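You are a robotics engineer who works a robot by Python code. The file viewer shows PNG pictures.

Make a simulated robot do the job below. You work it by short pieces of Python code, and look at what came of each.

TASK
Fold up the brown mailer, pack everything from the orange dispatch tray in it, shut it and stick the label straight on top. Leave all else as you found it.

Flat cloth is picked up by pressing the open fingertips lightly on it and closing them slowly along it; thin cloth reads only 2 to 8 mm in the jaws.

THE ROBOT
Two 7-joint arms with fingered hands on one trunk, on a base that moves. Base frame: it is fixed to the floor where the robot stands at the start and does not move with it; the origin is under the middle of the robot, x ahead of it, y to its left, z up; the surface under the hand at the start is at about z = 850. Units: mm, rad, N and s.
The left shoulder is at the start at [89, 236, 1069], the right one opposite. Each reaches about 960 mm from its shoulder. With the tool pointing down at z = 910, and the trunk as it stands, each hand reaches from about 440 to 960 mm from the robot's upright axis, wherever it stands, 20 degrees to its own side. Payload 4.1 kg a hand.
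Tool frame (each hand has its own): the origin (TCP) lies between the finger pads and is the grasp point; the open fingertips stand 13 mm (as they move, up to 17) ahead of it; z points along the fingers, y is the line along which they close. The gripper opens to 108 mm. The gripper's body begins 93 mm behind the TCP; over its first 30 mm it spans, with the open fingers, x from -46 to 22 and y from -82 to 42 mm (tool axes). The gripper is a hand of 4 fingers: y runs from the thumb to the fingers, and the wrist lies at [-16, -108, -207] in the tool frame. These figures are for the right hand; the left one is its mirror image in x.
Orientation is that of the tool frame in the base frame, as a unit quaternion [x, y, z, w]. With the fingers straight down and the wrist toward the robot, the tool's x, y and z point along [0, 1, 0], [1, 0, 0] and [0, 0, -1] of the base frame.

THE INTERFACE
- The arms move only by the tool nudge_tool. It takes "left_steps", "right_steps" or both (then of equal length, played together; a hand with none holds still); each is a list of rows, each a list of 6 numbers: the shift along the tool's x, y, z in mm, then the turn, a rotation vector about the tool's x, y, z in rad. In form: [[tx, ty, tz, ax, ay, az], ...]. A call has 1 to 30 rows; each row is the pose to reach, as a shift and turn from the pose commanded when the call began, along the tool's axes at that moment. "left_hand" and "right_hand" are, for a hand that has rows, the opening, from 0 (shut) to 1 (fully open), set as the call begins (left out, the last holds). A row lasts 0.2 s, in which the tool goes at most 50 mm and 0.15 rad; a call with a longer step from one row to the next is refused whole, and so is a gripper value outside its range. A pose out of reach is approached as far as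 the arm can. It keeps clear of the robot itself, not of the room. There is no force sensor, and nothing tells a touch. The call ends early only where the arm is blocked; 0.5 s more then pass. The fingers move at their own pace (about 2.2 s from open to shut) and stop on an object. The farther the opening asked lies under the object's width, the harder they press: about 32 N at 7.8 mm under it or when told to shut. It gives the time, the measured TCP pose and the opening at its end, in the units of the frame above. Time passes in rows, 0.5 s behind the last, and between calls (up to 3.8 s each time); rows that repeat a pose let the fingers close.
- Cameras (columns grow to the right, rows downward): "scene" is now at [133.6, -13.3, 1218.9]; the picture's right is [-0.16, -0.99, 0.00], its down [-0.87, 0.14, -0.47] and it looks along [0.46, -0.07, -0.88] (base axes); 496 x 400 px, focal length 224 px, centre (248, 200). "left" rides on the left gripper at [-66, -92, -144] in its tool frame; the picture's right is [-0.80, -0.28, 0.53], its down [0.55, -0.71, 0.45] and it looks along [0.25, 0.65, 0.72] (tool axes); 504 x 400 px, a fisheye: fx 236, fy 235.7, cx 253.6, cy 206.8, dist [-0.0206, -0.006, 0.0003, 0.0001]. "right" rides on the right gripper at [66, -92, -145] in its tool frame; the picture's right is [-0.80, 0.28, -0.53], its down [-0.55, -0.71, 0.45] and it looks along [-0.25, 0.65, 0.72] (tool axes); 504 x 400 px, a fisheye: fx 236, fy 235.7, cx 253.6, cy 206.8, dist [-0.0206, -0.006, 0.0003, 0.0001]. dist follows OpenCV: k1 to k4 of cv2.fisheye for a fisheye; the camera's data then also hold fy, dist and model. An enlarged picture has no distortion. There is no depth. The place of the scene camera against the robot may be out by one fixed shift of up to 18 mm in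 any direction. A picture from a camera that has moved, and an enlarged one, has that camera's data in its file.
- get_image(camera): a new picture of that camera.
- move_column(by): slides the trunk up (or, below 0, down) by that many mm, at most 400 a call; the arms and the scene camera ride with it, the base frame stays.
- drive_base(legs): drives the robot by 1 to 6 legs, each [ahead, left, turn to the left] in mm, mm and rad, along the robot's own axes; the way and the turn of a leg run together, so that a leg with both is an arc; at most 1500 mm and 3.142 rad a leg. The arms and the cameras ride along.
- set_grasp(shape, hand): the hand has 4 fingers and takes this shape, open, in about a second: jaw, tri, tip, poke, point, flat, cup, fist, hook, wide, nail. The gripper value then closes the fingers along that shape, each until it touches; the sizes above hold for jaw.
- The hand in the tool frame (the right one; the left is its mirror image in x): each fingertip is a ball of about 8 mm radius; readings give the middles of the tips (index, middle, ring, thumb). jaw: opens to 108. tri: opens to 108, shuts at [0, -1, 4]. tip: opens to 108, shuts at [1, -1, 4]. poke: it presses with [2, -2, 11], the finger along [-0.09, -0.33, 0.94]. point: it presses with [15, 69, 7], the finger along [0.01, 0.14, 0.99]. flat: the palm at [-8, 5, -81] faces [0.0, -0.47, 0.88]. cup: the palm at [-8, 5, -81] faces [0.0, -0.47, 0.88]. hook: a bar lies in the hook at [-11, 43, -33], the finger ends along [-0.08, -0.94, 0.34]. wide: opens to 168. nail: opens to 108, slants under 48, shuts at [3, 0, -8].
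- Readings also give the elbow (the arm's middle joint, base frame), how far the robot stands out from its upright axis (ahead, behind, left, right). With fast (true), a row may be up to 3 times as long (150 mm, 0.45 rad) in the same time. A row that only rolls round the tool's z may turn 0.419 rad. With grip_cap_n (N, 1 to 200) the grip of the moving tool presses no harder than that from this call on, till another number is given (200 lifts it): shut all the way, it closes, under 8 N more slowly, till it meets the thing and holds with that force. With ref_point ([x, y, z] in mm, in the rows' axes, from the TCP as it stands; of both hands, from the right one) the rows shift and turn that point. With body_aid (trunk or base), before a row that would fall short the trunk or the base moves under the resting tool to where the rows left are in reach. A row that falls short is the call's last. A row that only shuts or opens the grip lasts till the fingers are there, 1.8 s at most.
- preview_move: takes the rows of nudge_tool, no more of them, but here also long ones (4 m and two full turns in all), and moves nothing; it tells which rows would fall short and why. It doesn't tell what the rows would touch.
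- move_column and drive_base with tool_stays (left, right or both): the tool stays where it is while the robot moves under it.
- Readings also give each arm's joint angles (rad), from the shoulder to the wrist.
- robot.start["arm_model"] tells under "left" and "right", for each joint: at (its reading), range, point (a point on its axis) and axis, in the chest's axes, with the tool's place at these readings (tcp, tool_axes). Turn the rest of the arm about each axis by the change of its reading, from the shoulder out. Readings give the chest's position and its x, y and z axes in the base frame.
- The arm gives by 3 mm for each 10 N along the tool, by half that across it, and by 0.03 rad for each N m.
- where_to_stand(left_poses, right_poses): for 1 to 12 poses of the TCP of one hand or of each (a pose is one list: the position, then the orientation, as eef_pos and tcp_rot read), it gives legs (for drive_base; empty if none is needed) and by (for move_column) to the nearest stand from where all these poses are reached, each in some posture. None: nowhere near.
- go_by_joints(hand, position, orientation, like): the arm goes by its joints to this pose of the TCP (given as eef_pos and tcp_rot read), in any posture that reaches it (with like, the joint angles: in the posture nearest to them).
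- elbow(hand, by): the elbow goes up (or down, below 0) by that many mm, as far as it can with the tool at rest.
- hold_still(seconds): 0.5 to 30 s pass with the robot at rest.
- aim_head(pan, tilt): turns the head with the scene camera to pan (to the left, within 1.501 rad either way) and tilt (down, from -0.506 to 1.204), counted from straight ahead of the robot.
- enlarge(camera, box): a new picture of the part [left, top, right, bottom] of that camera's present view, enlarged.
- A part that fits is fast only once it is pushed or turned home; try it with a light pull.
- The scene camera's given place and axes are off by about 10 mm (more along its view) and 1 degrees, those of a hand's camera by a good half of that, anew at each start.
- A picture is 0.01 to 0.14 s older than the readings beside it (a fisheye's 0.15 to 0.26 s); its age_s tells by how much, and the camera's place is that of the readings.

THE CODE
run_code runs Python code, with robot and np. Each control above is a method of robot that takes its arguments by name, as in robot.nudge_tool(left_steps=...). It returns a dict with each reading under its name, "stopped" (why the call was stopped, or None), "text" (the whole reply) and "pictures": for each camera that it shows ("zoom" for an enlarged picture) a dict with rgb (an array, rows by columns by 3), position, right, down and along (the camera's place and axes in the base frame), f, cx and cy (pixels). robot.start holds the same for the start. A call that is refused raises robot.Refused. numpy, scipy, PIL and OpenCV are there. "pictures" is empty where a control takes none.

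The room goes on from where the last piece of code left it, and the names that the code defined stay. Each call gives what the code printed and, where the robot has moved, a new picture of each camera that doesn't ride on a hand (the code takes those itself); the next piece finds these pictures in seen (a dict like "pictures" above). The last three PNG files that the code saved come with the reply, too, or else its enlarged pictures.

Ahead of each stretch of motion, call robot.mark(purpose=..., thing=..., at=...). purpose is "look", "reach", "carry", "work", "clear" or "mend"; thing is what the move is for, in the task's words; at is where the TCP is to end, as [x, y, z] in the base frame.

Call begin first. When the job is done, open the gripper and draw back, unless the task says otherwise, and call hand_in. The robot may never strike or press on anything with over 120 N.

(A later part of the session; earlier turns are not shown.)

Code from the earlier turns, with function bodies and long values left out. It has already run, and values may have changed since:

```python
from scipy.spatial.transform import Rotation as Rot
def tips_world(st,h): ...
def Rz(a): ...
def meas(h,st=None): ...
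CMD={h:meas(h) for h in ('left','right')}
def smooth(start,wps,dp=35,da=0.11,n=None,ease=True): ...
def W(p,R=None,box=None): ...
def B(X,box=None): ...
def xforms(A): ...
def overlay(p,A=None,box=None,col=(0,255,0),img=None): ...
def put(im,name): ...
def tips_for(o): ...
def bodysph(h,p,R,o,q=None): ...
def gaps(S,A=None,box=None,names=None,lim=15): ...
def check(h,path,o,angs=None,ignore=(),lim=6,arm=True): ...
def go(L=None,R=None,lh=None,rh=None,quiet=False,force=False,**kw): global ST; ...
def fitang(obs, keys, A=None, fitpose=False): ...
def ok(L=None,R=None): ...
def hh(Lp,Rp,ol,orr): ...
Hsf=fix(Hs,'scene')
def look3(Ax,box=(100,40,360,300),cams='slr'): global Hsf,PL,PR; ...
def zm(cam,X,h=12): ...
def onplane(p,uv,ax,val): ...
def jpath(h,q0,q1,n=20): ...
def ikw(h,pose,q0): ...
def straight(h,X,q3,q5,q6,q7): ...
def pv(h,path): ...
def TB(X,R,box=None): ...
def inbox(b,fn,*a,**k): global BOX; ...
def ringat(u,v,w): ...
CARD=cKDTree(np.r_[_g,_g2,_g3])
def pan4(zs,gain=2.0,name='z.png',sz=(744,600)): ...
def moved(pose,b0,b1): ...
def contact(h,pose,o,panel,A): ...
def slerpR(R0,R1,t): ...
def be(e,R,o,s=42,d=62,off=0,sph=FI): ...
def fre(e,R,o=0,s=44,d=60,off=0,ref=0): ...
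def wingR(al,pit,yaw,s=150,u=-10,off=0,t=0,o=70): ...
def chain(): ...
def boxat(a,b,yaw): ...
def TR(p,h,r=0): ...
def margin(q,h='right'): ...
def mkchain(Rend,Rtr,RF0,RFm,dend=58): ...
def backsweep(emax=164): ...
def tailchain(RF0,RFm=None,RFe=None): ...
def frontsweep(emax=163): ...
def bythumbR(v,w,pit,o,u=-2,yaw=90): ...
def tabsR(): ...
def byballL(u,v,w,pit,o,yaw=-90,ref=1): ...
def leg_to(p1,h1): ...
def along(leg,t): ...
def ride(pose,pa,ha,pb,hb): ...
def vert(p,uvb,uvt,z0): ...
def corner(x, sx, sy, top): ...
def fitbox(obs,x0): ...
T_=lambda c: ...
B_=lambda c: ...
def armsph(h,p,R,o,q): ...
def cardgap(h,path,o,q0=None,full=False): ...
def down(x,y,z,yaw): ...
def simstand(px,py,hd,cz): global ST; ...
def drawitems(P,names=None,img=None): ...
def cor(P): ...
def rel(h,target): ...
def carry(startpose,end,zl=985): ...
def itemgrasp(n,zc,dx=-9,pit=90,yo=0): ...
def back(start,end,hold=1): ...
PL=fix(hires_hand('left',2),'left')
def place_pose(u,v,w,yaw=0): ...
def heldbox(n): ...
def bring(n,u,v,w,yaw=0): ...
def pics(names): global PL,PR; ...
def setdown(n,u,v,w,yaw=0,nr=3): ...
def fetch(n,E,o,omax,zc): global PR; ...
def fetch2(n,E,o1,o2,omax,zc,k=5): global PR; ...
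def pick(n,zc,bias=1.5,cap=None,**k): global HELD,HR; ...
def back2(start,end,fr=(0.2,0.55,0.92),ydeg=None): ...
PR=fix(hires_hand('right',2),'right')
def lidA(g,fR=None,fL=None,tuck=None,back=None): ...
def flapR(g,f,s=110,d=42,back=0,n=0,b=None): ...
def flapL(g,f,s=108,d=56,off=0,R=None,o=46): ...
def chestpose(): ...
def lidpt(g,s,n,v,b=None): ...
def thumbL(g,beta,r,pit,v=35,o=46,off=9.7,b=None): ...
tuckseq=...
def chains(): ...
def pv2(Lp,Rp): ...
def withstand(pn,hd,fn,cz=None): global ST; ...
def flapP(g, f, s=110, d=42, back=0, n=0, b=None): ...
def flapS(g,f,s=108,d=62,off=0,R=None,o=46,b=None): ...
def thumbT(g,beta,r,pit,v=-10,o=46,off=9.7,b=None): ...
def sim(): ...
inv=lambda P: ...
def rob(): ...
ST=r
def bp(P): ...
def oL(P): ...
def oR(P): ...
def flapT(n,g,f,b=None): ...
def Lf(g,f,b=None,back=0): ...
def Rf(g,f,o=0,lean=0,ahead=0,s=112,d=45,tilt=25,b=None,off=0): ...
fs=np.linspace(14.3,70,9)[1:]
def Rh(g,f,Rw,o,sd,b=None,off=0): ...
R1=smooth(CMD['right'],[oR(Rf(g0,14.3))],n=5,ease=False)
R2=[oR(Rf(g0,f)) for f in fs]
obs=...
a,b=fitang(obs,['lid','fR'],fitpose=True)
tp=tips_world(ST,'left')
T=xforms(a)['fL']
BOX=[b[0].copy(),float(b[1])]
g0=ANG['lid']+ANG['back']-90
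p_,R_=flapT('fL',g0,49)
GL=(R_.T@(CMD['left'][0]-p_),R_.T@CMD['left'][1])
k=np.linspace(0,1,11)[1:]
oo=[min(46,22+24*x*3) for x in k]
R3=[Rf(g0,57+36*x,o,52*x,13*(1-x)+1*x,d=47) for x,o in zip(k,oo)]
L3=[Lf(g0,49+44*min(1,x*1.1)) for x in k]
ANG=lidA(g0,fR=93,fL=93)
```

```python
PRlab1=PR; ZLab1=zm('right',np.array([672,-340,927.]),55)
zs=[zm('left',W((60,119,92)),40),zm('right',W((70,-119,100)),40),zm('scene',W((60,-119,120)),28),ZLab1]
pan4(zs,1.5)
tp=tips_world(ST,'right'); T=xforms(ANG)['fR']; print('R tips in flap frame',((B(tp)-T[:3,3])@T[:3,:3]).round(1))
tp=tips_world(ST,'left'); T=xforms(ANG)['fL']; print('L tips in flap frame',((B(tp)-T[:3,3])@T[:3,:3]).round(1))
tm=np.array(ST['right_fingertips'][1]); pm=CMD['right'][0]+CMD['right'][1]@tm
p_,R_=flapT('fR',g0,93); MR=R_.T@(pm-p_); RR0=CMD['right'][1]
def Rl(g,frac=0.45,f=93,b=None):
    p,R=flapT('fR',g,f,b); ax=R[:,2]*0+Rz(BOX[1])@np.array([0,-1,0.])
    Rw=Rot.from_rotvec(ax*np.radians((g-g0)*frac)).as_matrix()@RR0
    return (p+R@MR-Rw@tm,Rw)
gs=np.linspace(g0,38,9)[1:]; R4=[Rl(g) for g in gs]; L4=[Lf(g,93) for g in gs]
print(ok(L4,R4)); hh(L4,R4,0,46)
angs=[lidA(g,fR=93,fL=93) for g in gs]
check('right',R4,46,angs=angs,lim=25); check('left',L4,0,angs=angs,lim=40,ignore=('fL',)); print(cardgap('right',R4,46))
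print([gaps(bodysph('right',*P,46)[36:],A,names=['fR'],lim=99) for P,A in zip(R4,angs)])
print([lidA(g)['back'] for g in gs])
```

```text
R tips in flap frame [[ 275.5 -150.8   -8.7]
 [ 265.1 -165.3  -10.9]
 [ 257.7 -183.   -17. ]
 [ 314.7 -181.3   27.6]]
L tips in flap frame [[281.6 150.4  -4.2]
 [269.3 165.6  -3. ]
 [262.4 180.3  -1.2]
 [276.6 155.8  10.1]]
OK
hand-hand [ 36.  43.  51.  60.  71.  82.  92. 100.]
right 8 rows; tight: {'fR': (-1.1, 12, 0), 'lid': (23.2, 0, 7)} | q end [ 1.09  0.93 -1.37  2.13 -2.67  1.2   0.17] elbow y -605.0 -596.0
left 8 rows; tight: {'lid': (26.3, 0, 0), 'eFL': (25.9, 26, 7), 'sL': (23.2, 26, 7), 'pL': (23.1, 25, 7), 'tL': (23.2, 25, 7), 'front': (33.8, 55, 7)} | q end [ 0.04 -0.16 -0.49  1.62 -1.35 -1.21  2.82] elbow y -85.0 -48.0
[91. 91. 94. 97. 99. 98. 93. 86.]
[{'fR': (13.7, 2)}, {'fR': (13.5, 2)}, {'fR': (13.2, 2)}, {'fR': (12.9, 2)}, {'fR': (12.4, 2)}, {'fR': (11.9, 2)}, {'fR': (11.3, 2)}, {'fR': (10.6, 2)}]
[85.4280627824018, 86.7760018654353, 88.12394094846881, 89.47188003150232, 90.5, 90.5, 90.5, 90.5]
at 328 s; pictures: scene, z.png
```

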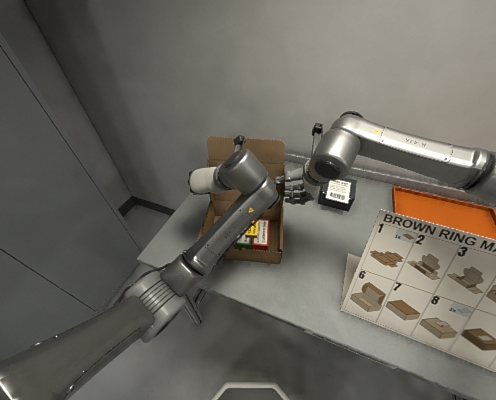

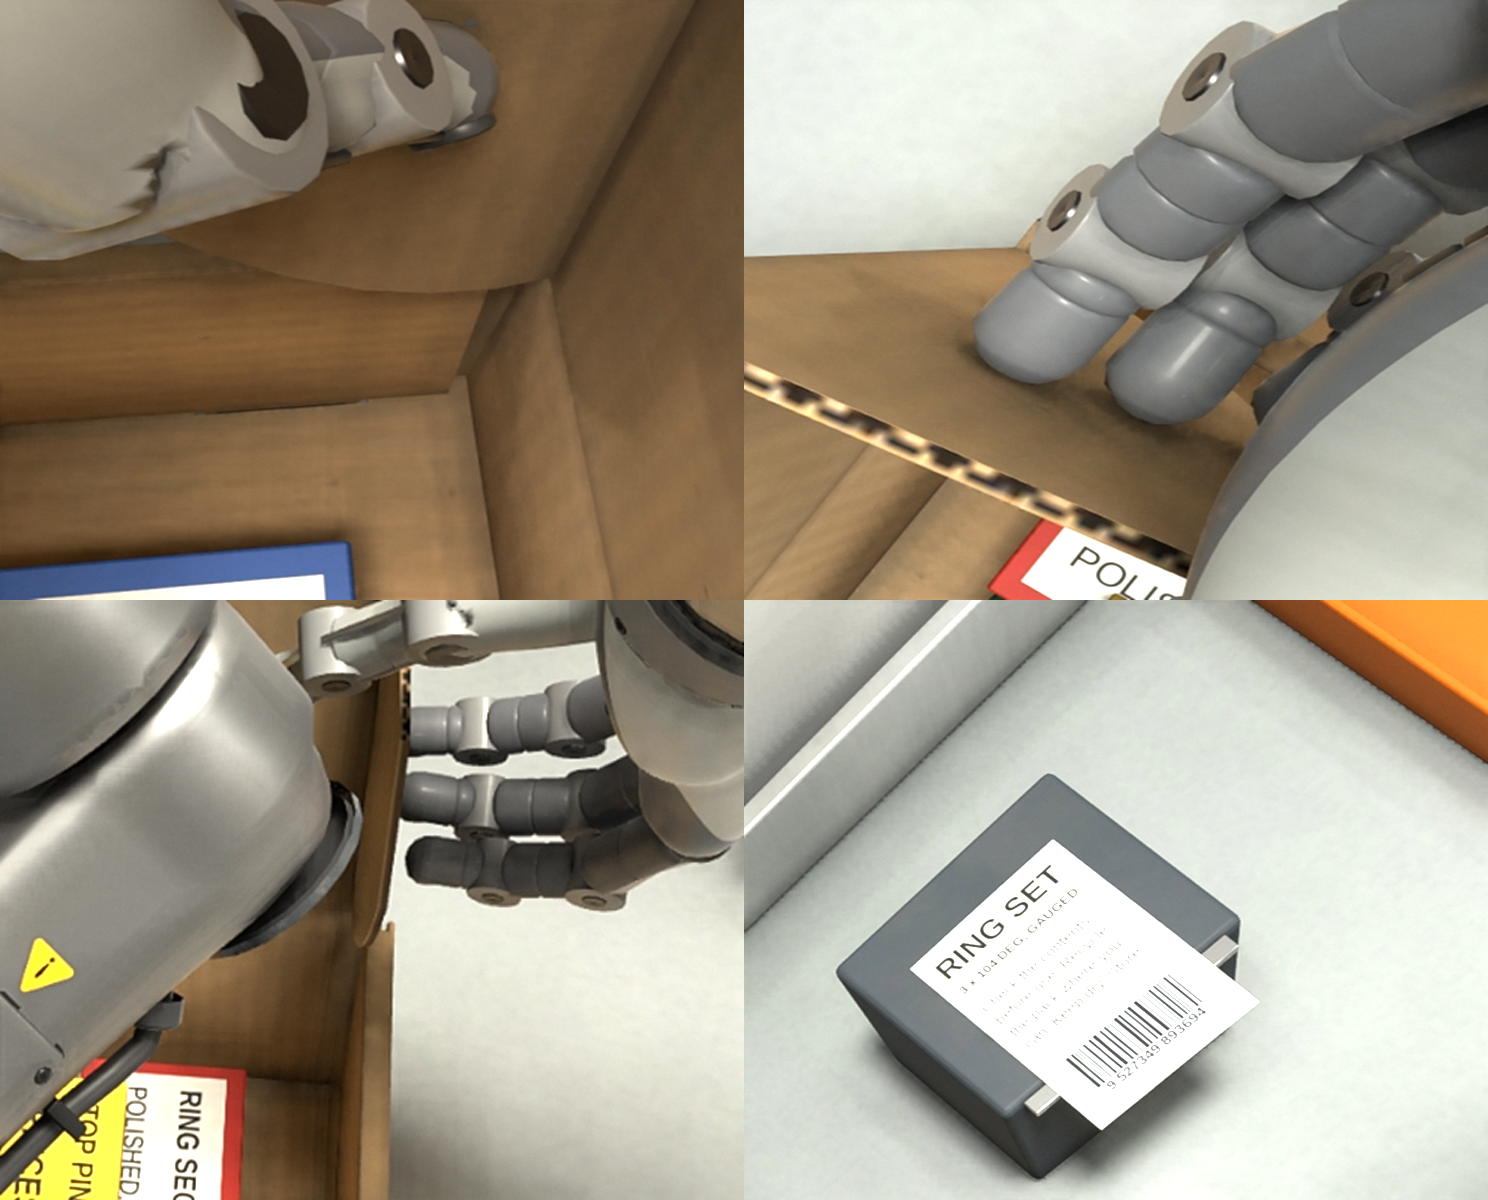

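```python
robot.mark(purpose='work',thing='lid of the mailer',at=L4[-1][0].round().tolist())
go(L4[:4],R4[:4])
ANG=lidA(gs[3],fR=93,fL=93)
for h in ('left','right'): print(h,'off',(B(meas(h)[0])-B(CMD[h][0])).round(1), Rot.from_matrix(meas(h)[1]@CMD[h][1].T).as_rotvec(degrees=True).round(1),ST[h+'_fingertips'])
look3(ANG,(130,60,370,300),'slr')
```

```text
t 329.6 chest z 1335.1
left tcp [ 400.2   52.2 1026.8] dev [ 0.9 -1.3 -0.7] rot dev [ 0.006 -0.001 -0.005] open 0.0 q [ 0.4   0.07 -0.72  1.71 -0.79 -1.81  2.55] elb [ -6.  25. 992.]
right tcp [ 438.8 -164.2 1040.7] dev [-0.  -1.1  1.2] rot dev [-0.001 -0.001 -0.005] open 47.7 q [ 0.98  0.93 -1.05  2.01 -2.36  1.24 -0.16] elb [ 342. -610. 1244.]
left off [ 0.7 -1.5 -0.7] [ 0.3 -0.1 -0.3] [[-7.7, 4.5, 4.4], [8.8, 4.3, 3.3], [26.9, 5.2, -0.7], [-1.3, -8.0, 1.5]]
right off [-0.3 -1.1  1.2] [-0.  -0.1 -0.3] [[7.8, 30.3, 5.3], [-9.0, 33.8, 3.9], [-27.7, 31.6, 0.1], [-3.1, -30.7, 2.8]]
at 330 s; pictures: scene, s.png, l.png, r.png
```

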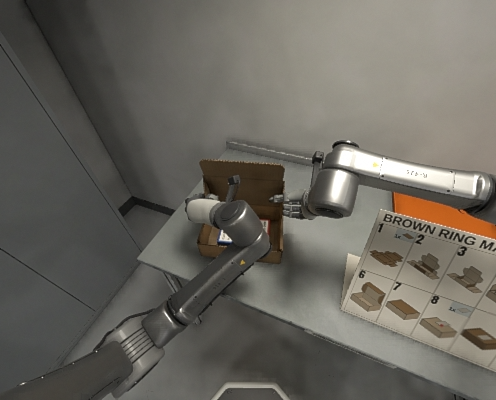

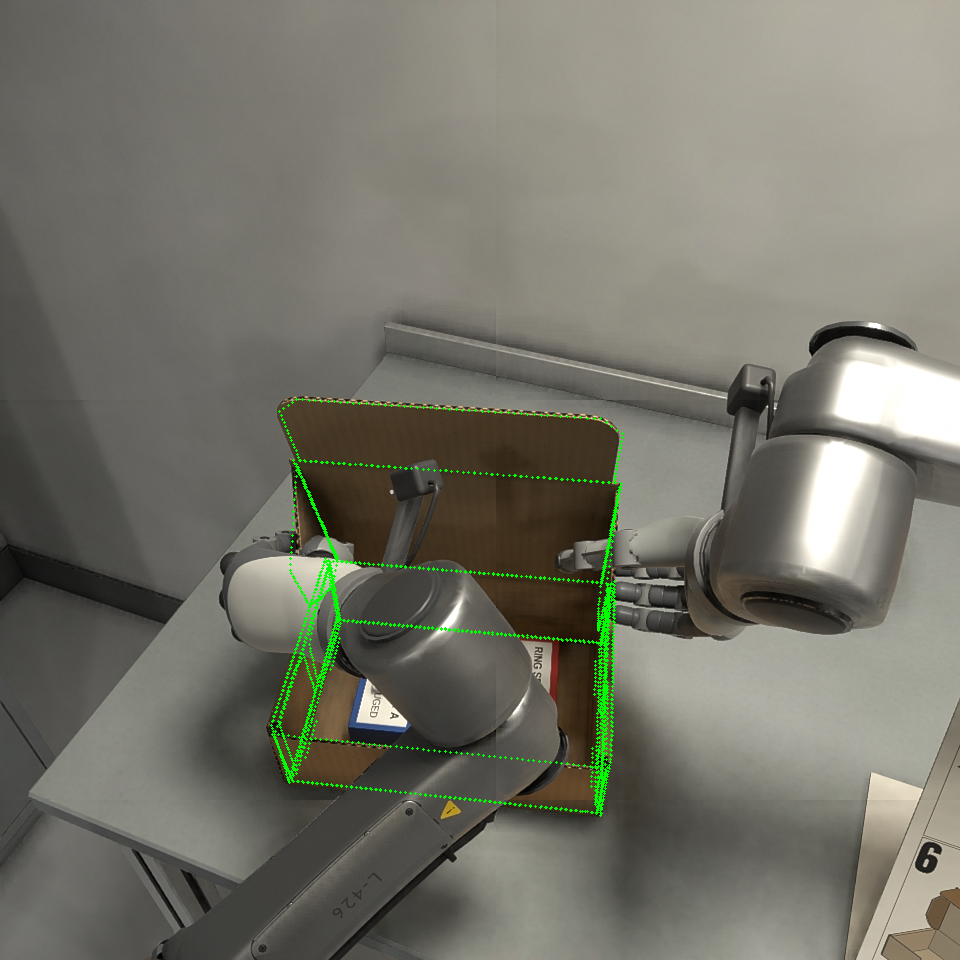

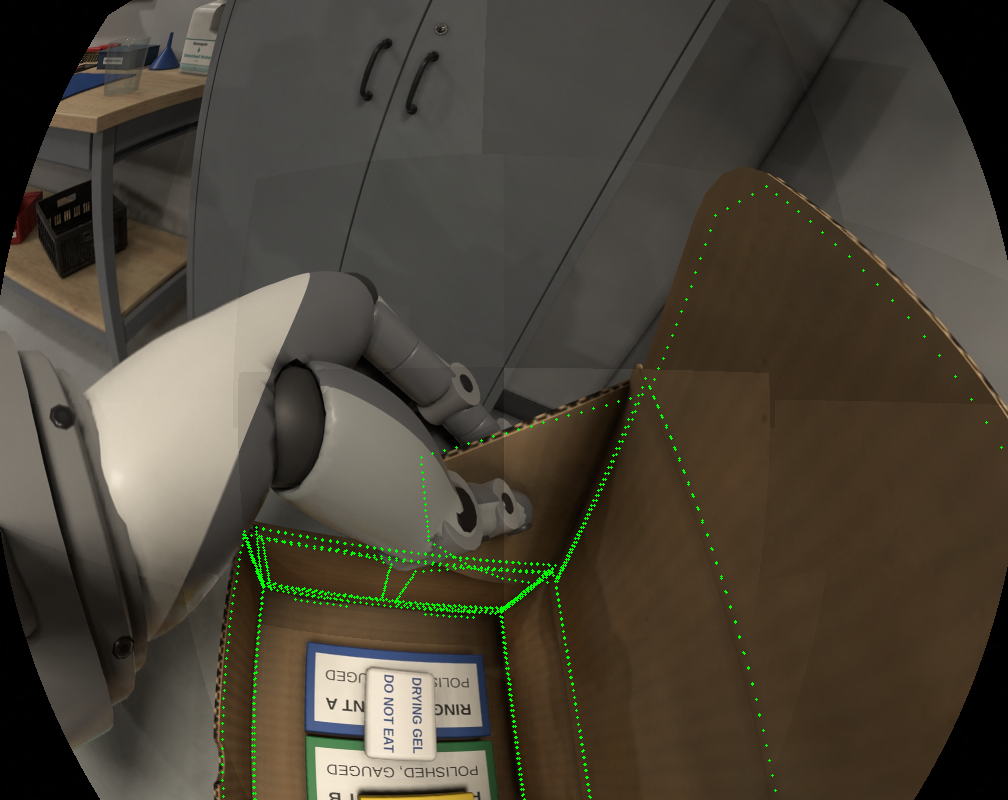

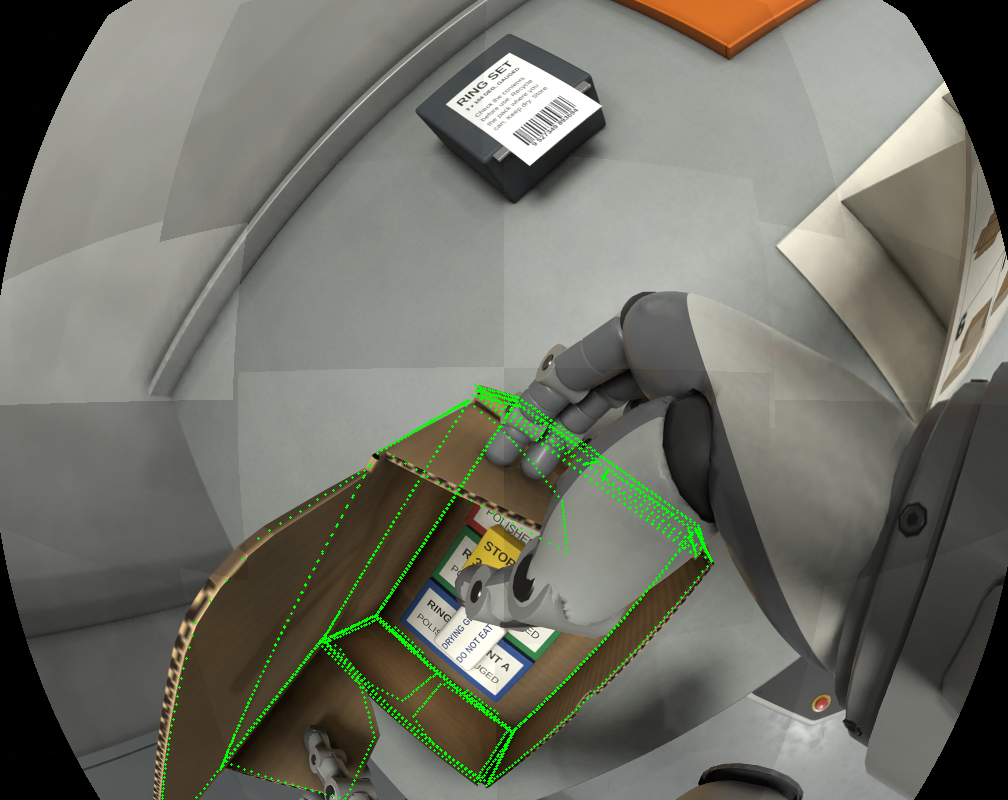

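```python
PRlab2=PR; ZLab2=zm('right',np.array([672,-340,927.]),55)
go(L4[4:],R4[4:])
ANG=lidA(38,fR=93,fL=93)
for h in ('left','right'): print(h,'off',(B(meas(h)[0])-B(CMD[h][0])).round(1), Rot.from_matrix(meas(h)[1]@CMD[h][1].T).as_rotvec(degrees=True).round(1),ST[h+'_fingertips'])
look3(ANG,(130,60,370,300),'slr')
```

```text
t 331.0 chest z 1335.0
left tcp [373.1  45.5 996. ] dev [ 1.5 -2.  -0.2] rot dev [ 0.004 -0.008  0.002] open 0.0 q [ 0.25  0.15 -0.84  1.65 -1.03 -1.61  3.  ] elb [-71.  40. 972.]
right tcp [ 411.8 -169.1 1008.6] dev [-0.8 -0.3  0.8] rot dev [ 0.001 -0.002  0.001] open 48.1 q [ 0.88  0.91 -1.12  2.14 -2.69  1.27 -0.02] elb [ 326. -615. 1212.]
left off [ 1.1 -2.3 -0.2] [ 0.2 -0.5  0.1] [[-9.2, 3.7, 4.1], [8.8, 4.3, 3.3], [28.2, 5.6, -0.3], [-1.3, -8.0, 1.5]]
right off [-0.9 -0.2  0.8] [ 0.1 -0.1  0.1] [[9.2, 31.1, 4.1], [-9.8, 34.8, 3.6], [-27.4, 31.0, 1.4], [-3.1, -30.7, 2.8]]
at 331 s; pictures: scene, s.png, l.png, r.png
```

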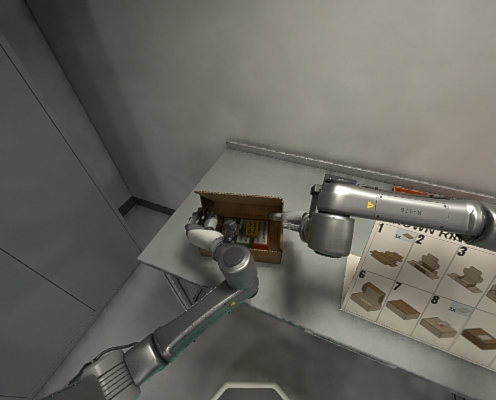

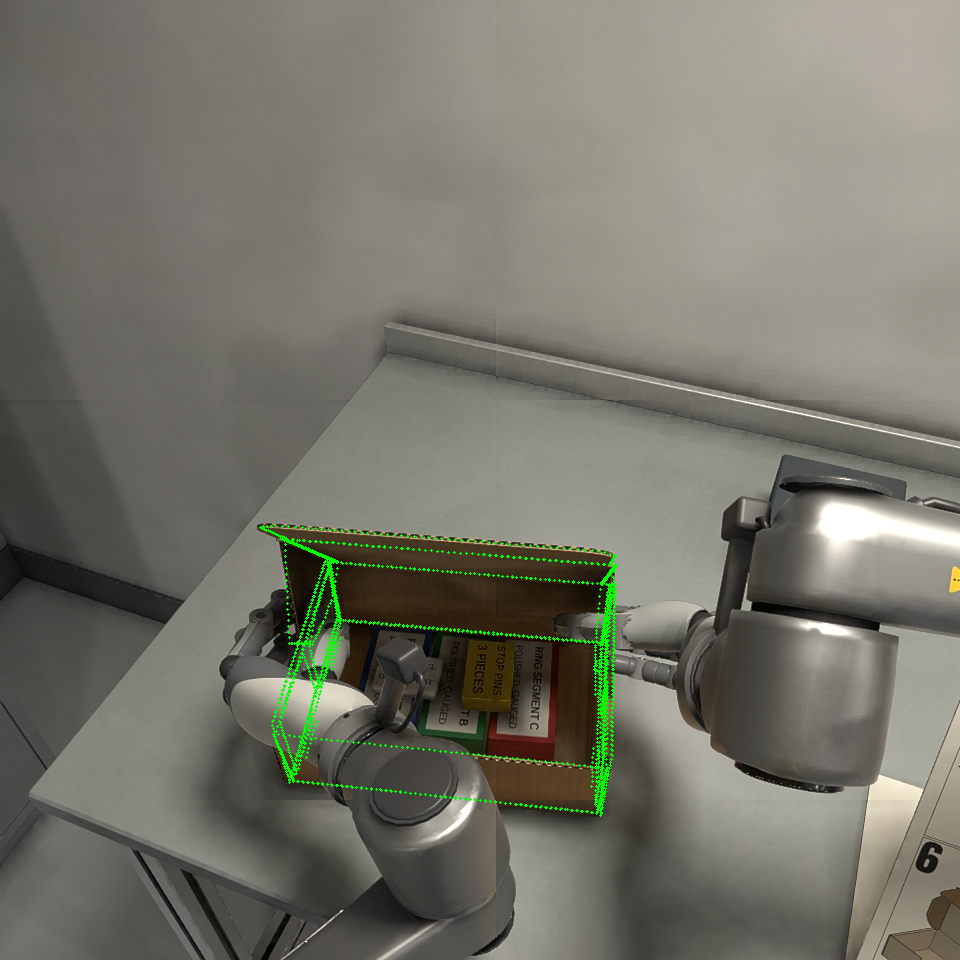

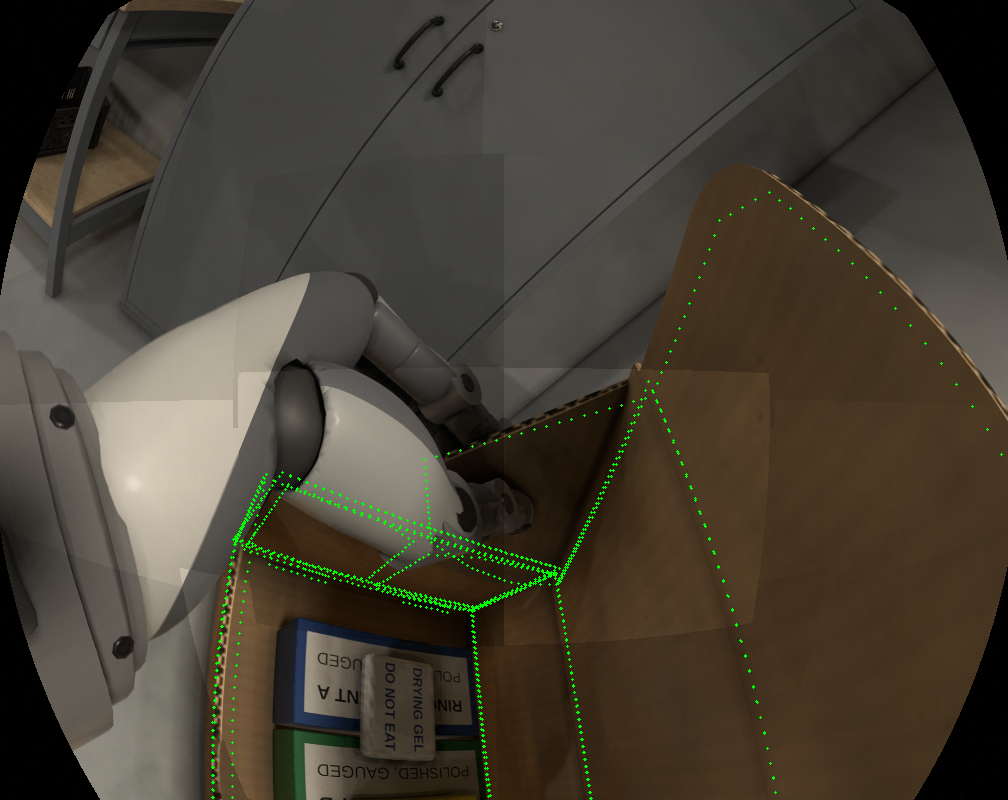

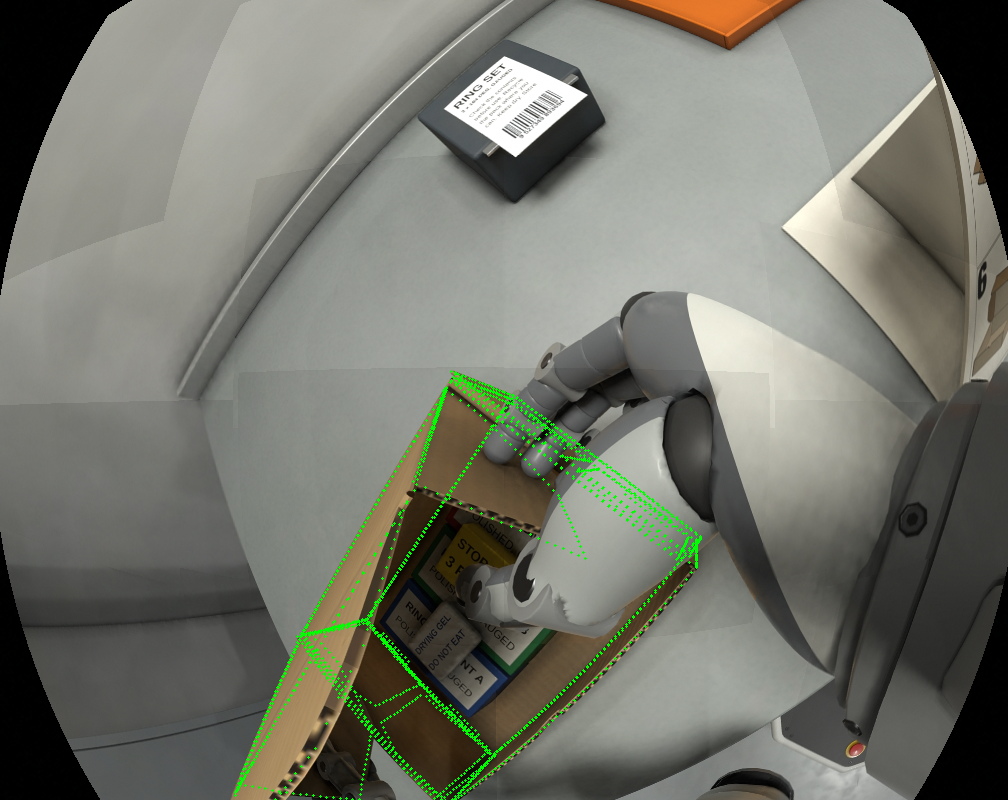

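```python
PRlab3=PR; ZLab3=zm('right',np.array([672,-340,927.]),55)
zs=[zm('scene',W((20,118,130)),24),zm('right',W((55,-119,90)),35),zm('right',W((45,119,95)),30),zm('left',W((55,119,88)),35)]
pan4(zs,2.2,'z.png')
ims=[]
for z in zs:
    q=dict(z); q['rgb']=overlay(z,ANG); ims.append(q)
pan4(ims,2.2,'z2.png')
```

```text
at 331 s; pictures: z.png, z2.png
```

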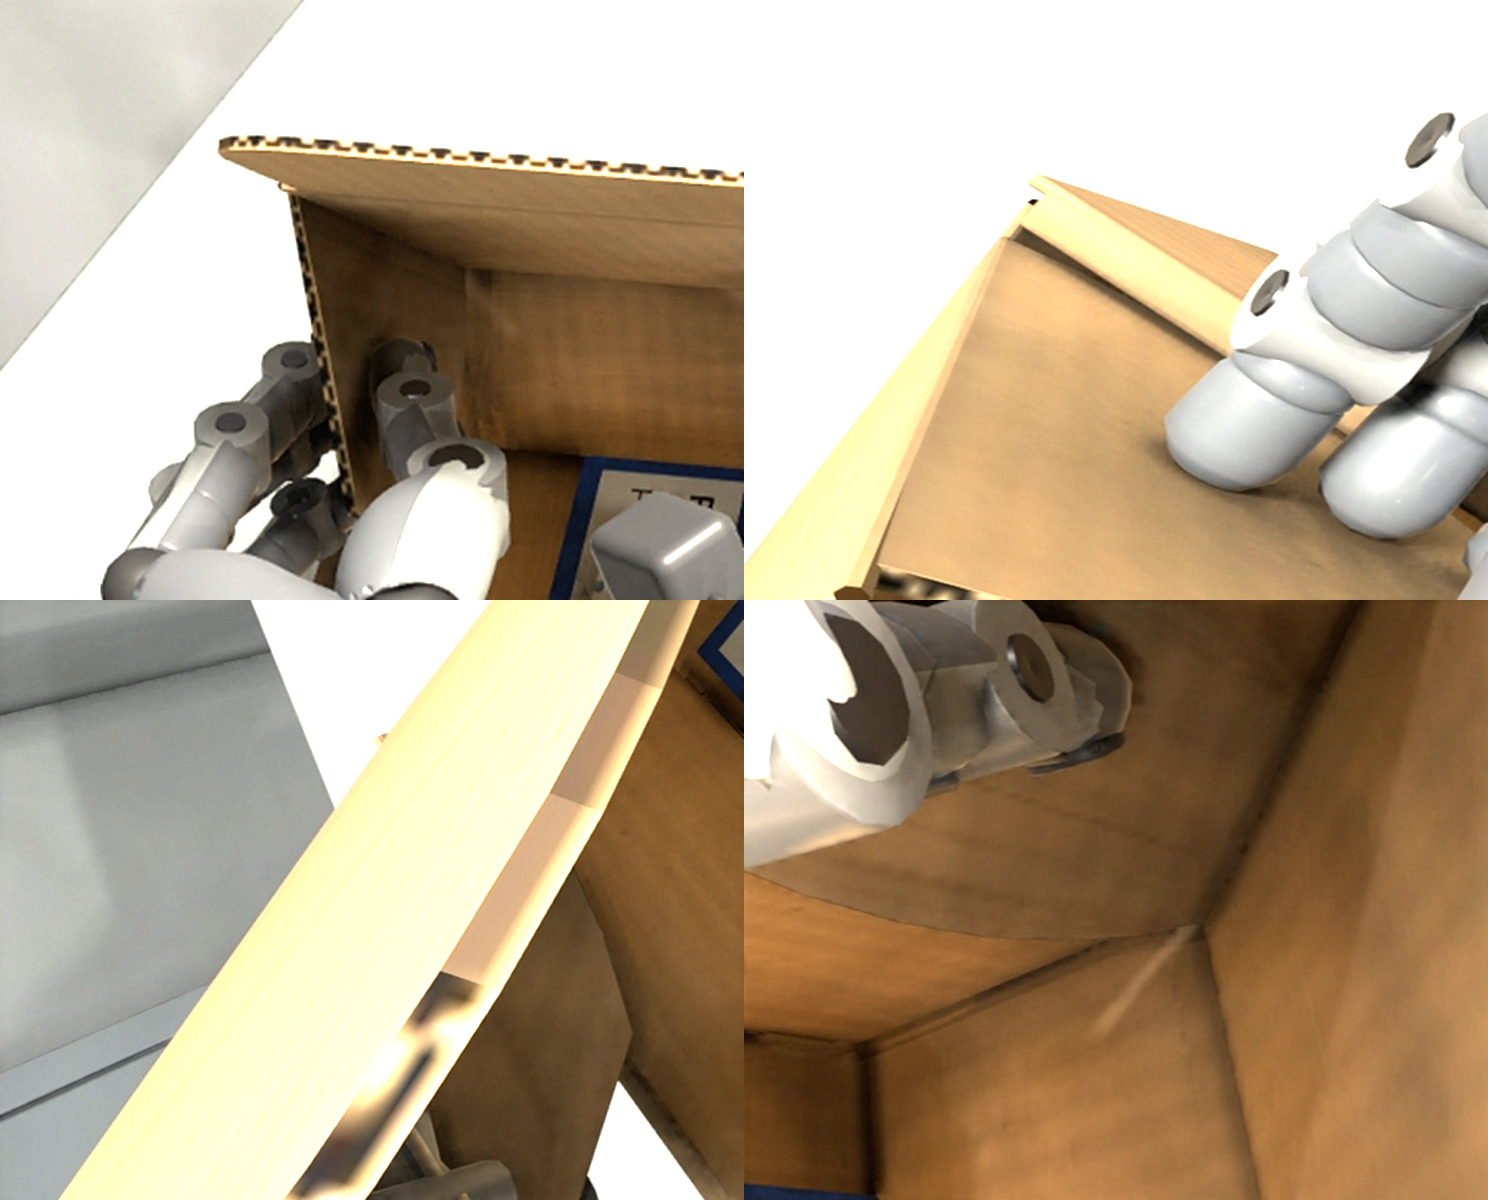

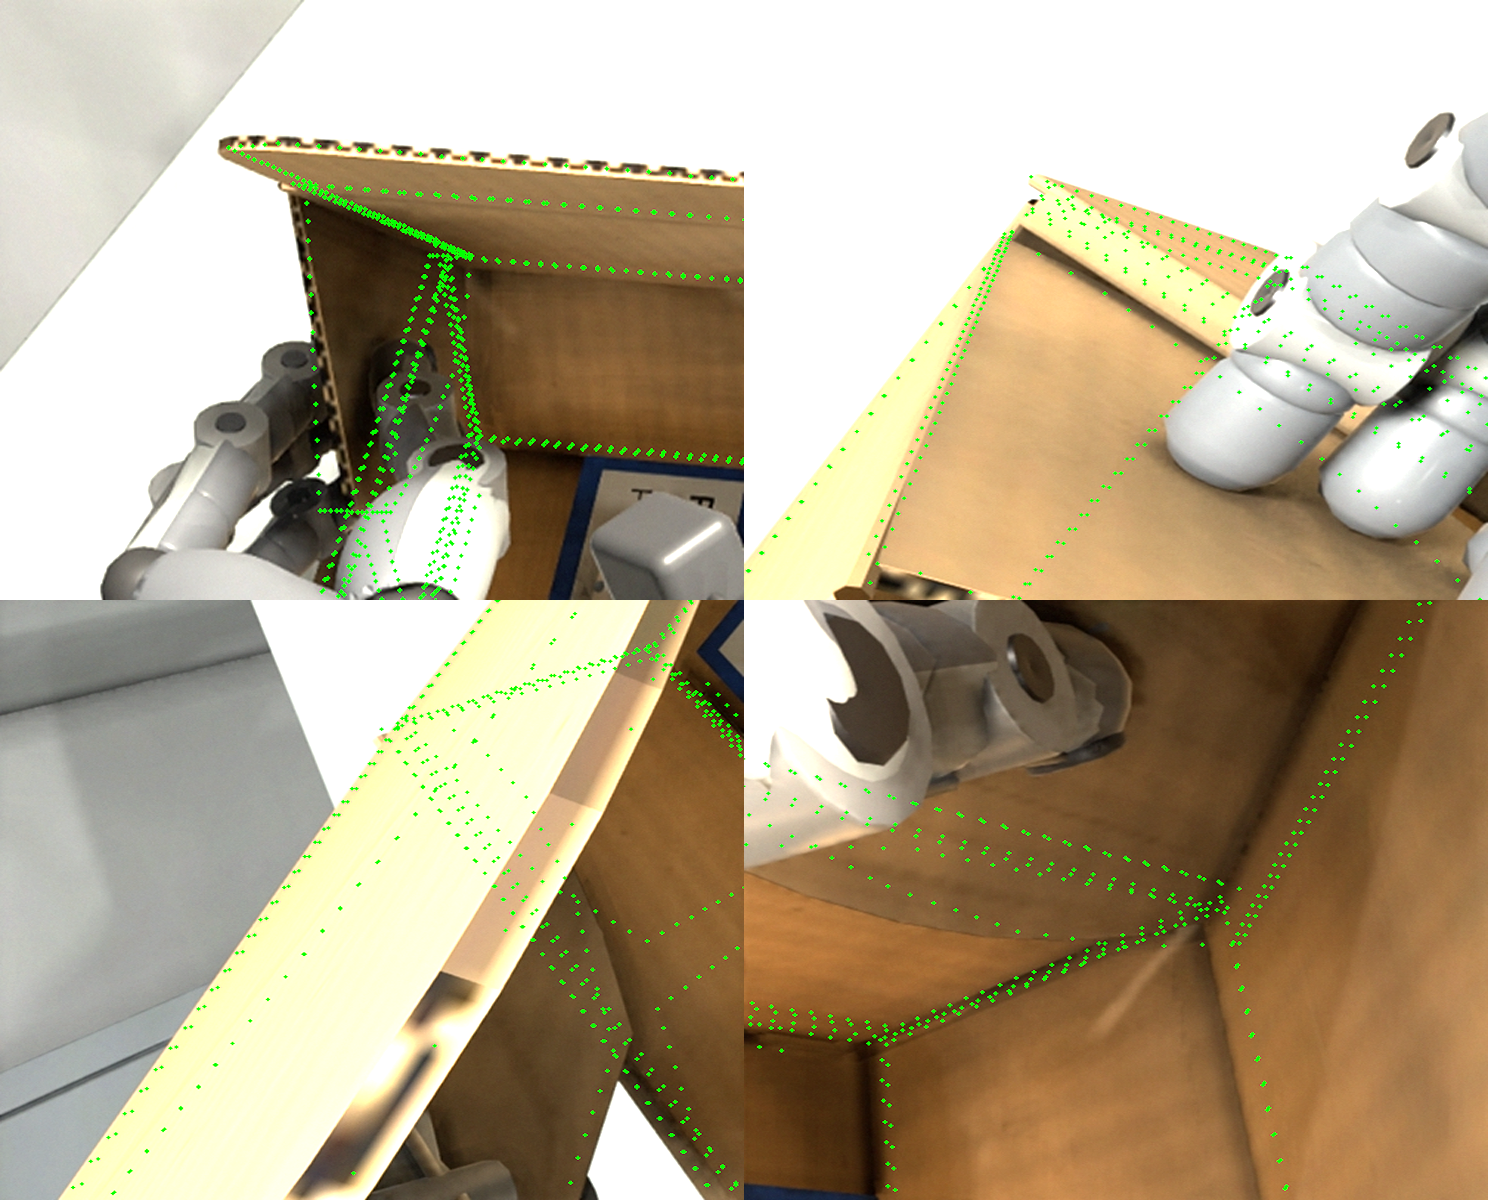

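```python
print(tuckseq)
for kk in tuckseq:
    P=thumbT(*kk); A=lidA(kk[0],fR=88,fL=88,tuck=kk[1]); S=bodysph('right',*P,46)
    tp=B(P[0]+tips_for(46)@P[1].T); T=xforms(A)['lid']; tl=(tp-T[:3,3])@T[:3,:3]
    print(kk,bp(P),'fing',gaps(S[:36],A,names=['lid','tuck'],lim=99),'thumb',gaps(S[36:],A,names=['lid','tuck','front'],lim=99),'idx s',(tl[0,0]-169.5).round())
for f in (93,82):
    SL=bodysph('left',*Lf(38,f),0)
    print(f,[(bt,gaps(SL,lidA(38,tuck=bt),names=['tuck'],lim=99)['tuck']) for bt in (40,50,60,70,80,90)])
```

```text
[(38, 0, 62, 84), (38, 15, 60, 83), (38, 30, 58, 82), (38, 45, 55, 81), (38, 60, 51, 80), (38, 76, 46, 81), (38, 92, 40, 84), (39, 107, 33, 90), (48, 108, 32, 88), (60, 108, 32, 76), (72, 108, 32, 64)]
(38, 0, 62, 84) [-18.5  -7.3 276.4] fing {'lid': (58.1, 0), 'tuck': (51.8, 0)} thumb {'lid': (53.0, 0), 'tuck': (-0.1, 0)} idx s 198.0
(38, 15, 60, 83) [-30.1  -7.3 265.9] fing {'lid': (44.4, 0), 'tuck': (42.2, 0)} thumb {'lid': (51.0, 0), 'tuck': (-0.1, 0)} idx s 197.0
(38, 30, 58, 82) [-38.3  -7.3 253.3] fing {'lid': (30.3, 0), 'tuck': (30.1, 0)} thumb {'lid': (49.1, 0), 'tuck': (-0.1, 0)} idx s 193.0
(38, 45, 55, 81) [-41.7  -7.3 239.4] fing {'lid': (16.6, 0), 'tuck': (16.6, 0)} thumb {'lid': (46.1, 0), 'tuck': (-0.1, 0)} idx s 184.0
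(38, 60, 51, 80) [-40.3  -7.3 226.1] fing {'lid': (5.6, 0), 'tuck': (5.6, 0)} thumb {'lid': (42.2, 0), 'tuck': (-0.1, 0)} idx s 174.0
(38, 76, 46, 81) [-34.3  -7.3 213.3] fing {'lid': (1.5, 0), 'tuck': (5.2, 24)} thumb {'lid': (37.3, 0), 'tuck': (-0.1, 0)} idx s 159.0
(38, 92, 40, 84) [-24.8  -7.3 203.3] fing {'lid': (1.8, 0), 'tuck': (16.3, 24)} thumb {'lid': (30.2, 1), 'tuck': (-0.1, 0)} idx s 144.0
(39, 107, 33, 90) [-16.3  -7.3 194.6] fing {'lid': (3.2, 0), 'tuck': (30.5, 24)} thumb {'lid': (18.9, 2), 'tuck': (-0.1, 0)} idx s 130.0
(48, 108, 32, 88) [-31.1  -7.3 174. ] fing {'lid': (-1.0, 0), 'tuck': (35.0, 24)} thumb {'lid': (15.6, 2), 'tuck': (-0.1, 0), 'front': (85.3, 0)} idx s 124.0
(60, 108, 32, 76) [-47.7  -7.3 147.6] fing {'lid': (-1.0, 0), 'tuck': (35.0, 24)} thumb {'lid': (15.6, 2), 'tuck': (-0.1, 0), 'front': (49.5, 0)} idx s 124.0
(72, 108, 32, 64) [-58.4  -7.3 118.3] fing {'lid': (-1.0, 0), 'tuck': (35.0, 24)} thumb {'lid': (15.6, 2), 'tuck': (-0.1, 0), 'front': (13.9, 0)} idx s 124.0
93 [(40, (23.8, 62)), (50, (23.0, 46)), (60, (11.0, 46)), (70, (1.0, 45)), (80, (-8.0, 45)), (90, (-16.0, 44))]
82 [(40, (33.0, 62)), (50, (29.4, 46)), (60, (17.8, 46)), (70, (6.8, 45)), (80, (-0.9, 44)), (90, (-8.8, 44))]
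at 331 s; pictures: none, as the robot has not moved
```

```python
p0,R0=CMD['right']; print(bp(CMD['right']),(Rz(-BOX[1])@R0).round(2))
w1=(p0-R0[:,2]*45+Rz(BOX[1])@np.array([-8,-22,0]),R0)
Pt=thumbT(38,0,62,84,off=9.7+12)
w2=(W((-45,-190,235)),slerpR(R0,Pt[1],0.4))
w3=(W((-25,-110,305)),slerpR(R0,Pt[1],0.8))
w4=(W((-15,-30,300)),Pt[1])
R5=smooth(CMD['right'],[w1,w2,w3,w4,Pt],dp=38,da=0.13)
L5=[Lf(38,f) for f in np.linspace(93,83,5)[1:]]
print(len(R5),ok(L5+[L5[-1]]*(len(R5)-4),R5))
A=lidA(38,fR=88,fL=90,tuck=0)
qs=check('right',R5,46,angs=[A]*len(R5),lim=30); hh(L5,R5,0,46); print(cardgap('right',R5,46))
for P,(q,e) in zip(R5,qs): print(bp(P),q.round(2),gaps(bodysph('right',*P,46,q),A,lim=30))
R6=[thumbT(38,bt,np.interp(bt,[k_[1] for k_ in tuckseq[:6]],[k_[2] for k_ in tuckseq[:6]]),np.interp(bt,[k_[1] for k_ in tuckseq[:6]],[k_[3] for k_ in tuckseq[:6]])) for bt in np.linspace(0,62,7)]
print(ok([L5[-1]]*2,[R5[-1]]+R6[-1:]))
```

```text
[ -22.7 -106.6  154.8] [[ 0.75  0.48  0.46]
 [-0.06 -0.64  0.77]
 [ 0.66 -0.6  -0.45]]
17 OK
right 17 rows; tight: {'fR': (8.8, 37, 0), 'tuck': (11.9, 36, 16)} | q end [ 1.69  0.63 -1.47  1.8  -2.16  1.45 -1.42] elbow y -694.0 -415.0
hand-hand [121. 138. 159. 169. 172. 175. 177. 178. 173. 164. 154. 144. 132. 119. 104.  89.  84.]
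[ 68.  70.  50.  43.  40.  39.  41.  49.  71. 103. 137. 171. 200. 225. 255. 260. 259.]
[ -31.2 -122.5  159.2] [ 0.91  0.96 -1.16  2.17 -2.67  1.24  0.01] {'fR': (8.8, 37)}
[ -47.6 -154.1  169.4] [ 0.81  1.05 -1.06  2.25 -2.66  1.23 -0.04] {'fR': (21.0, 36)}
[ -52.  -174.3  189.8] [ 0.79  1.12 -0.98  2.29 -2.58  1.23 -0.16] {}
[ -50.6 -180.8  200.7] [ 0.83  1.16 -0.99  2.29 -2.52  1.23 -0.29] {}
[ -49.  -184.9  209.6] [ 0.88  1.18 -1.01  2.28 -2.47  1.24 -0.42] {}
[ -47.2 -187.7  218.3] [ 0.94  1.19 -1.03  2.27 -2.42  1.25 -0.54] {}
[ -45.7 -189.5  227.9] [ 1.01  1.2  -1.06  2.26 -2.37  1.26 -0.66] {}
[ -44.5 -189.3  240.4] [ 1.08  1.21 -1.08  2.26 -2.33  1.3  -0.77] {}
[ -42.1 -181.6  257. ] [ 1.17  1.18 -1.11  2.24 -2.28  1.34 -0.88] {}
[ -38.3 -167.3  274.7] [ 1.26  1.14 -1.14  2.21 -2.23  1.39 -0.98] {}
[ -33.8 -148.8  290.5] [ 1.35  1.09 -1.17  2.17 -2.2   1.43 -1.08] {'tuck': (27.1, 36)}
[ -29.  -128.   301.6] [ 1.43  1.02 -1.22  2.12 -2.18  1.47 -1.18] {'tuck': (22.6, 36)}
[ -24.3 -106.2  305. ] [ 1.51  0.95 -1.27  2.06 -2.17  1.48 -1.26] {'tuck': (17.6, 36)}
[-21.6 -83.9 304.4] [ 1.57  0.87 -1.33  2.01 -2.16  1.49 -1.34] {'tuck': (17.1, 36)}
[-19.  -56.2 302.7] [ 1.64  0.78 -1.39  1.94 -2.15  1.49 -1.41] {'tuck': (16.7, 36)}
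[-12.8 -20.9 295.7] [ 1.68  0.67 -1.44  1.84 -2.15  1.48 -1.44] {'tuck': (16.3, 36)}
[ -9.   -7.3 283.8] [ 1.69  0.63 -1.47  1.8  -2.16  1.45 -1.42] {'tuck': (11.9, 36)}
OK
at 331 s; pictures: scene
```

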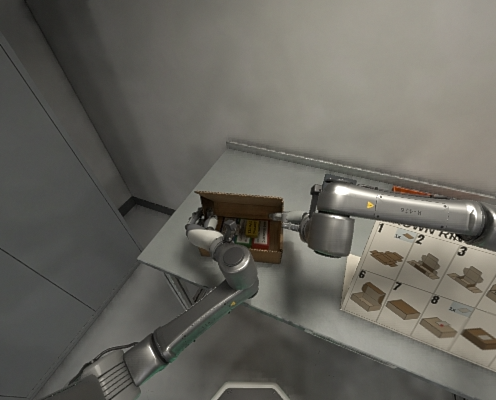

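```python
def near_card(h,P,o,q):
    S=armsph(h,*P,o,q); d=CARD.query(S[:,:3])[0]-S[:,3]; i=d.argmin(); return round(d[i]),int(i),S[i].round().tolist(),len(S)
print(near_card('right',R5[4],46,qs[4][0]), near_card('right',CMD['right'],46,np.array(ST['right_joint angles'])))
Rup=Rot.from_rotvec(Rz(BOX[1])@np.array([-1,0,0.])*np.radians(16)).as_matrix()@R0
for nm,wps in (('a',[(W((-50,-135,172)),slerpR(R0,Pt[1],0.10)),(W((-55,-160,222)),slerpR(R0,Pt[1],0.40)),(W((-30,-120,295)),slerpR(R0,Pt[1],0.75)),w4,Pt]),
               ('b',[(W((-55,-128,170)),slerpR(R0,Pt[1],0.12)),(W((-70,-152,215)),slerpR(R0,Pt[1],0.42)),(W((-45,-135,285)),slerpR(R0,Pt[1],0.72)),(W((-18,-60,305)),slerpR(R0,Pt[1],0.93)),Pt])):
    Rr=smooth(CMD['right'],wps,dp=38,da=0.13); print(nm,len(Rr),ok(None,Rr))
    qs=check('right',Rr,46,angs=[A]*len(Rr),lim=30); hh(L5,Rr,0,46); print(cardgap('right',Rr,46))
    print([min([v[0] for v in gaps(bodysph('right',*P,46,q),A,lim=300).values()]) for P,(q,e) in zip(Rr,qs)])
    globals()['R5'+nm]=Rr
```

```text
(40, 55, [389.0, -344.0, 1085.0, 17.0], 88) (58, 76, [339.0, -540.0, 1203.0, 55.0], 88)
a 15 OK
right 15 rows; tight: {'fR': (7.3, 12, 0), 'tuck': (8.9, 36, 10)} | q end [ 1.74  0.63 -1.54  1.8  -2.13  1.4  -1.39] elbow y -647.0 -411.0
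hand-hand [118. 124. 137. 145. 147. 147. 145. 144. 141. 137. 127. 116. 102.  89.  84.]
[ 73.  84.  75.  69.  69.  74.  88. 113. 142. 170. 196. 222. 254. 279. 275.]
[7.3, 23.8, 33.3, 40.6, 44.3, 40.1, 29.6, 18.1, 14.7, 13.5, 8.9, 10.4, 13.6, 16.5, 11.9]
b 15 OK
right 15 rows; tight: {'fR': (2.8, 12, 0), 'tuck': (11.9, 36, 14)} | q end [ 1.75  0.63 -1.55  1.8  -2.12  1.39 -1.38] elbow y -633.0 -409.0
hand-hand [114. 114. 123. 134. 136. 136. 135. 136. 137. 138. 132. 119. 105.  90.  84.]
[ 73.  91.  84.  78.  77.  80.  88. 103. 125. 149. 179. 215. 254. 279. 279.]
[2.8, 15.1, 23.0, 29.9, 35.9, 39.7, 37.8, 32.6, 23.4, 19.5, 12.0, 12.7, 19.5, 15.7, 11.9]
at 331 s; pictures: scene
```

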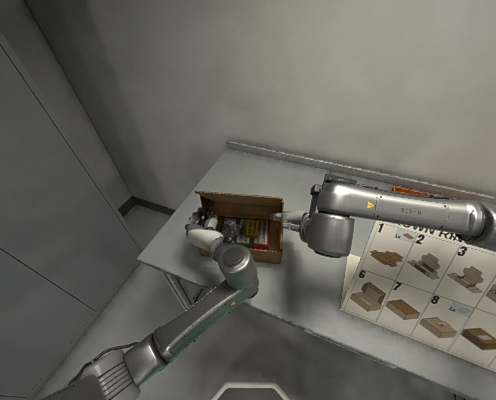

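```python
wps=[(W((-50,-135,172)),slerpR(R0,Pt[1],0.10)),(W((-55,-162,222)),slerpR(R0,Pt[1],0.40)),(W((-32,-126,300)),slerpR(R0,Pt[1],0.75)),(W((-15,-35,303)),Pt[1]),Pt]
R5=smooth(CMD['right'],wps,dp=38,da=0.13)
check('right',R5,46,angs=[A]*len(R5),lim=30); print(cardgap('right',R5,46).min())
robot.mark(purpose='reach',thing='tuck flap of the mailer',at=Pt[0].round().tolist())
go(L5,R5)
ANG=lidA(38,fR=88,fL=91,tuck=0)
for h in ('left','right'): print(h,'off',(B(meas(h)[0])-B(CMD[h][0])).round(1), Rot.from_matrix(meas(h)[1]@CMD[h][1].T).as_rotvec(degrees=True).round(1),ST[h+'_fingertips'])
look3(ANG,(130,60,370,300),'slr')
```

```text
right 15 rows; tight: {'fR': (7.4, 12, 0), 'tuck': (11.9, 36, 14)} | q end [ 1.74  0.63 -1.53  1.8  -2.13  1.41 -1.39] elbow y -649.0 -411.0
67.0
t 335.2 chest z 1335.7
left tcp [371.1  55.6 995.3] dev [ 1.1  0.7 -1. ] rot dev [ 0.002  0.003 -0.007] open 0.0 q [ 0.2   0.24 -0.84  1.7  -1.06 -1.46  2.91] elb [-99.  67. 968.]
right tcp [ 408.1  -68.4 1136.2] dev [ 3.2  0.4 -0.6] rot dev [-0.     0.005 -0.004] open 45.8 q [ 1.64  0.63 -1.4   1.8  -2.19  1.5  -1.46] elb [ 377. -423. 1414.]
left off [ 1.3  0.4 -1. ] [ 0.1  0.2 -0.4] [[-9.2, 3.7, 4.1], [8.8, 4.3, 3.3], [28.0, 5.2, -0.4], [-1.3, -8.4, 3.2]]
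right off [ 3.2 -0.3 -0.6] [-0.   0.3 -0.2] [[8.3, 30.2, 5.1], [-9.8, 31.1, 3.7], [-27.3, 31.6, -0.7], [-3.1, -30.7, 2.8]]
at 335 s; pictures: scene, s.png, l.png, r.png
```

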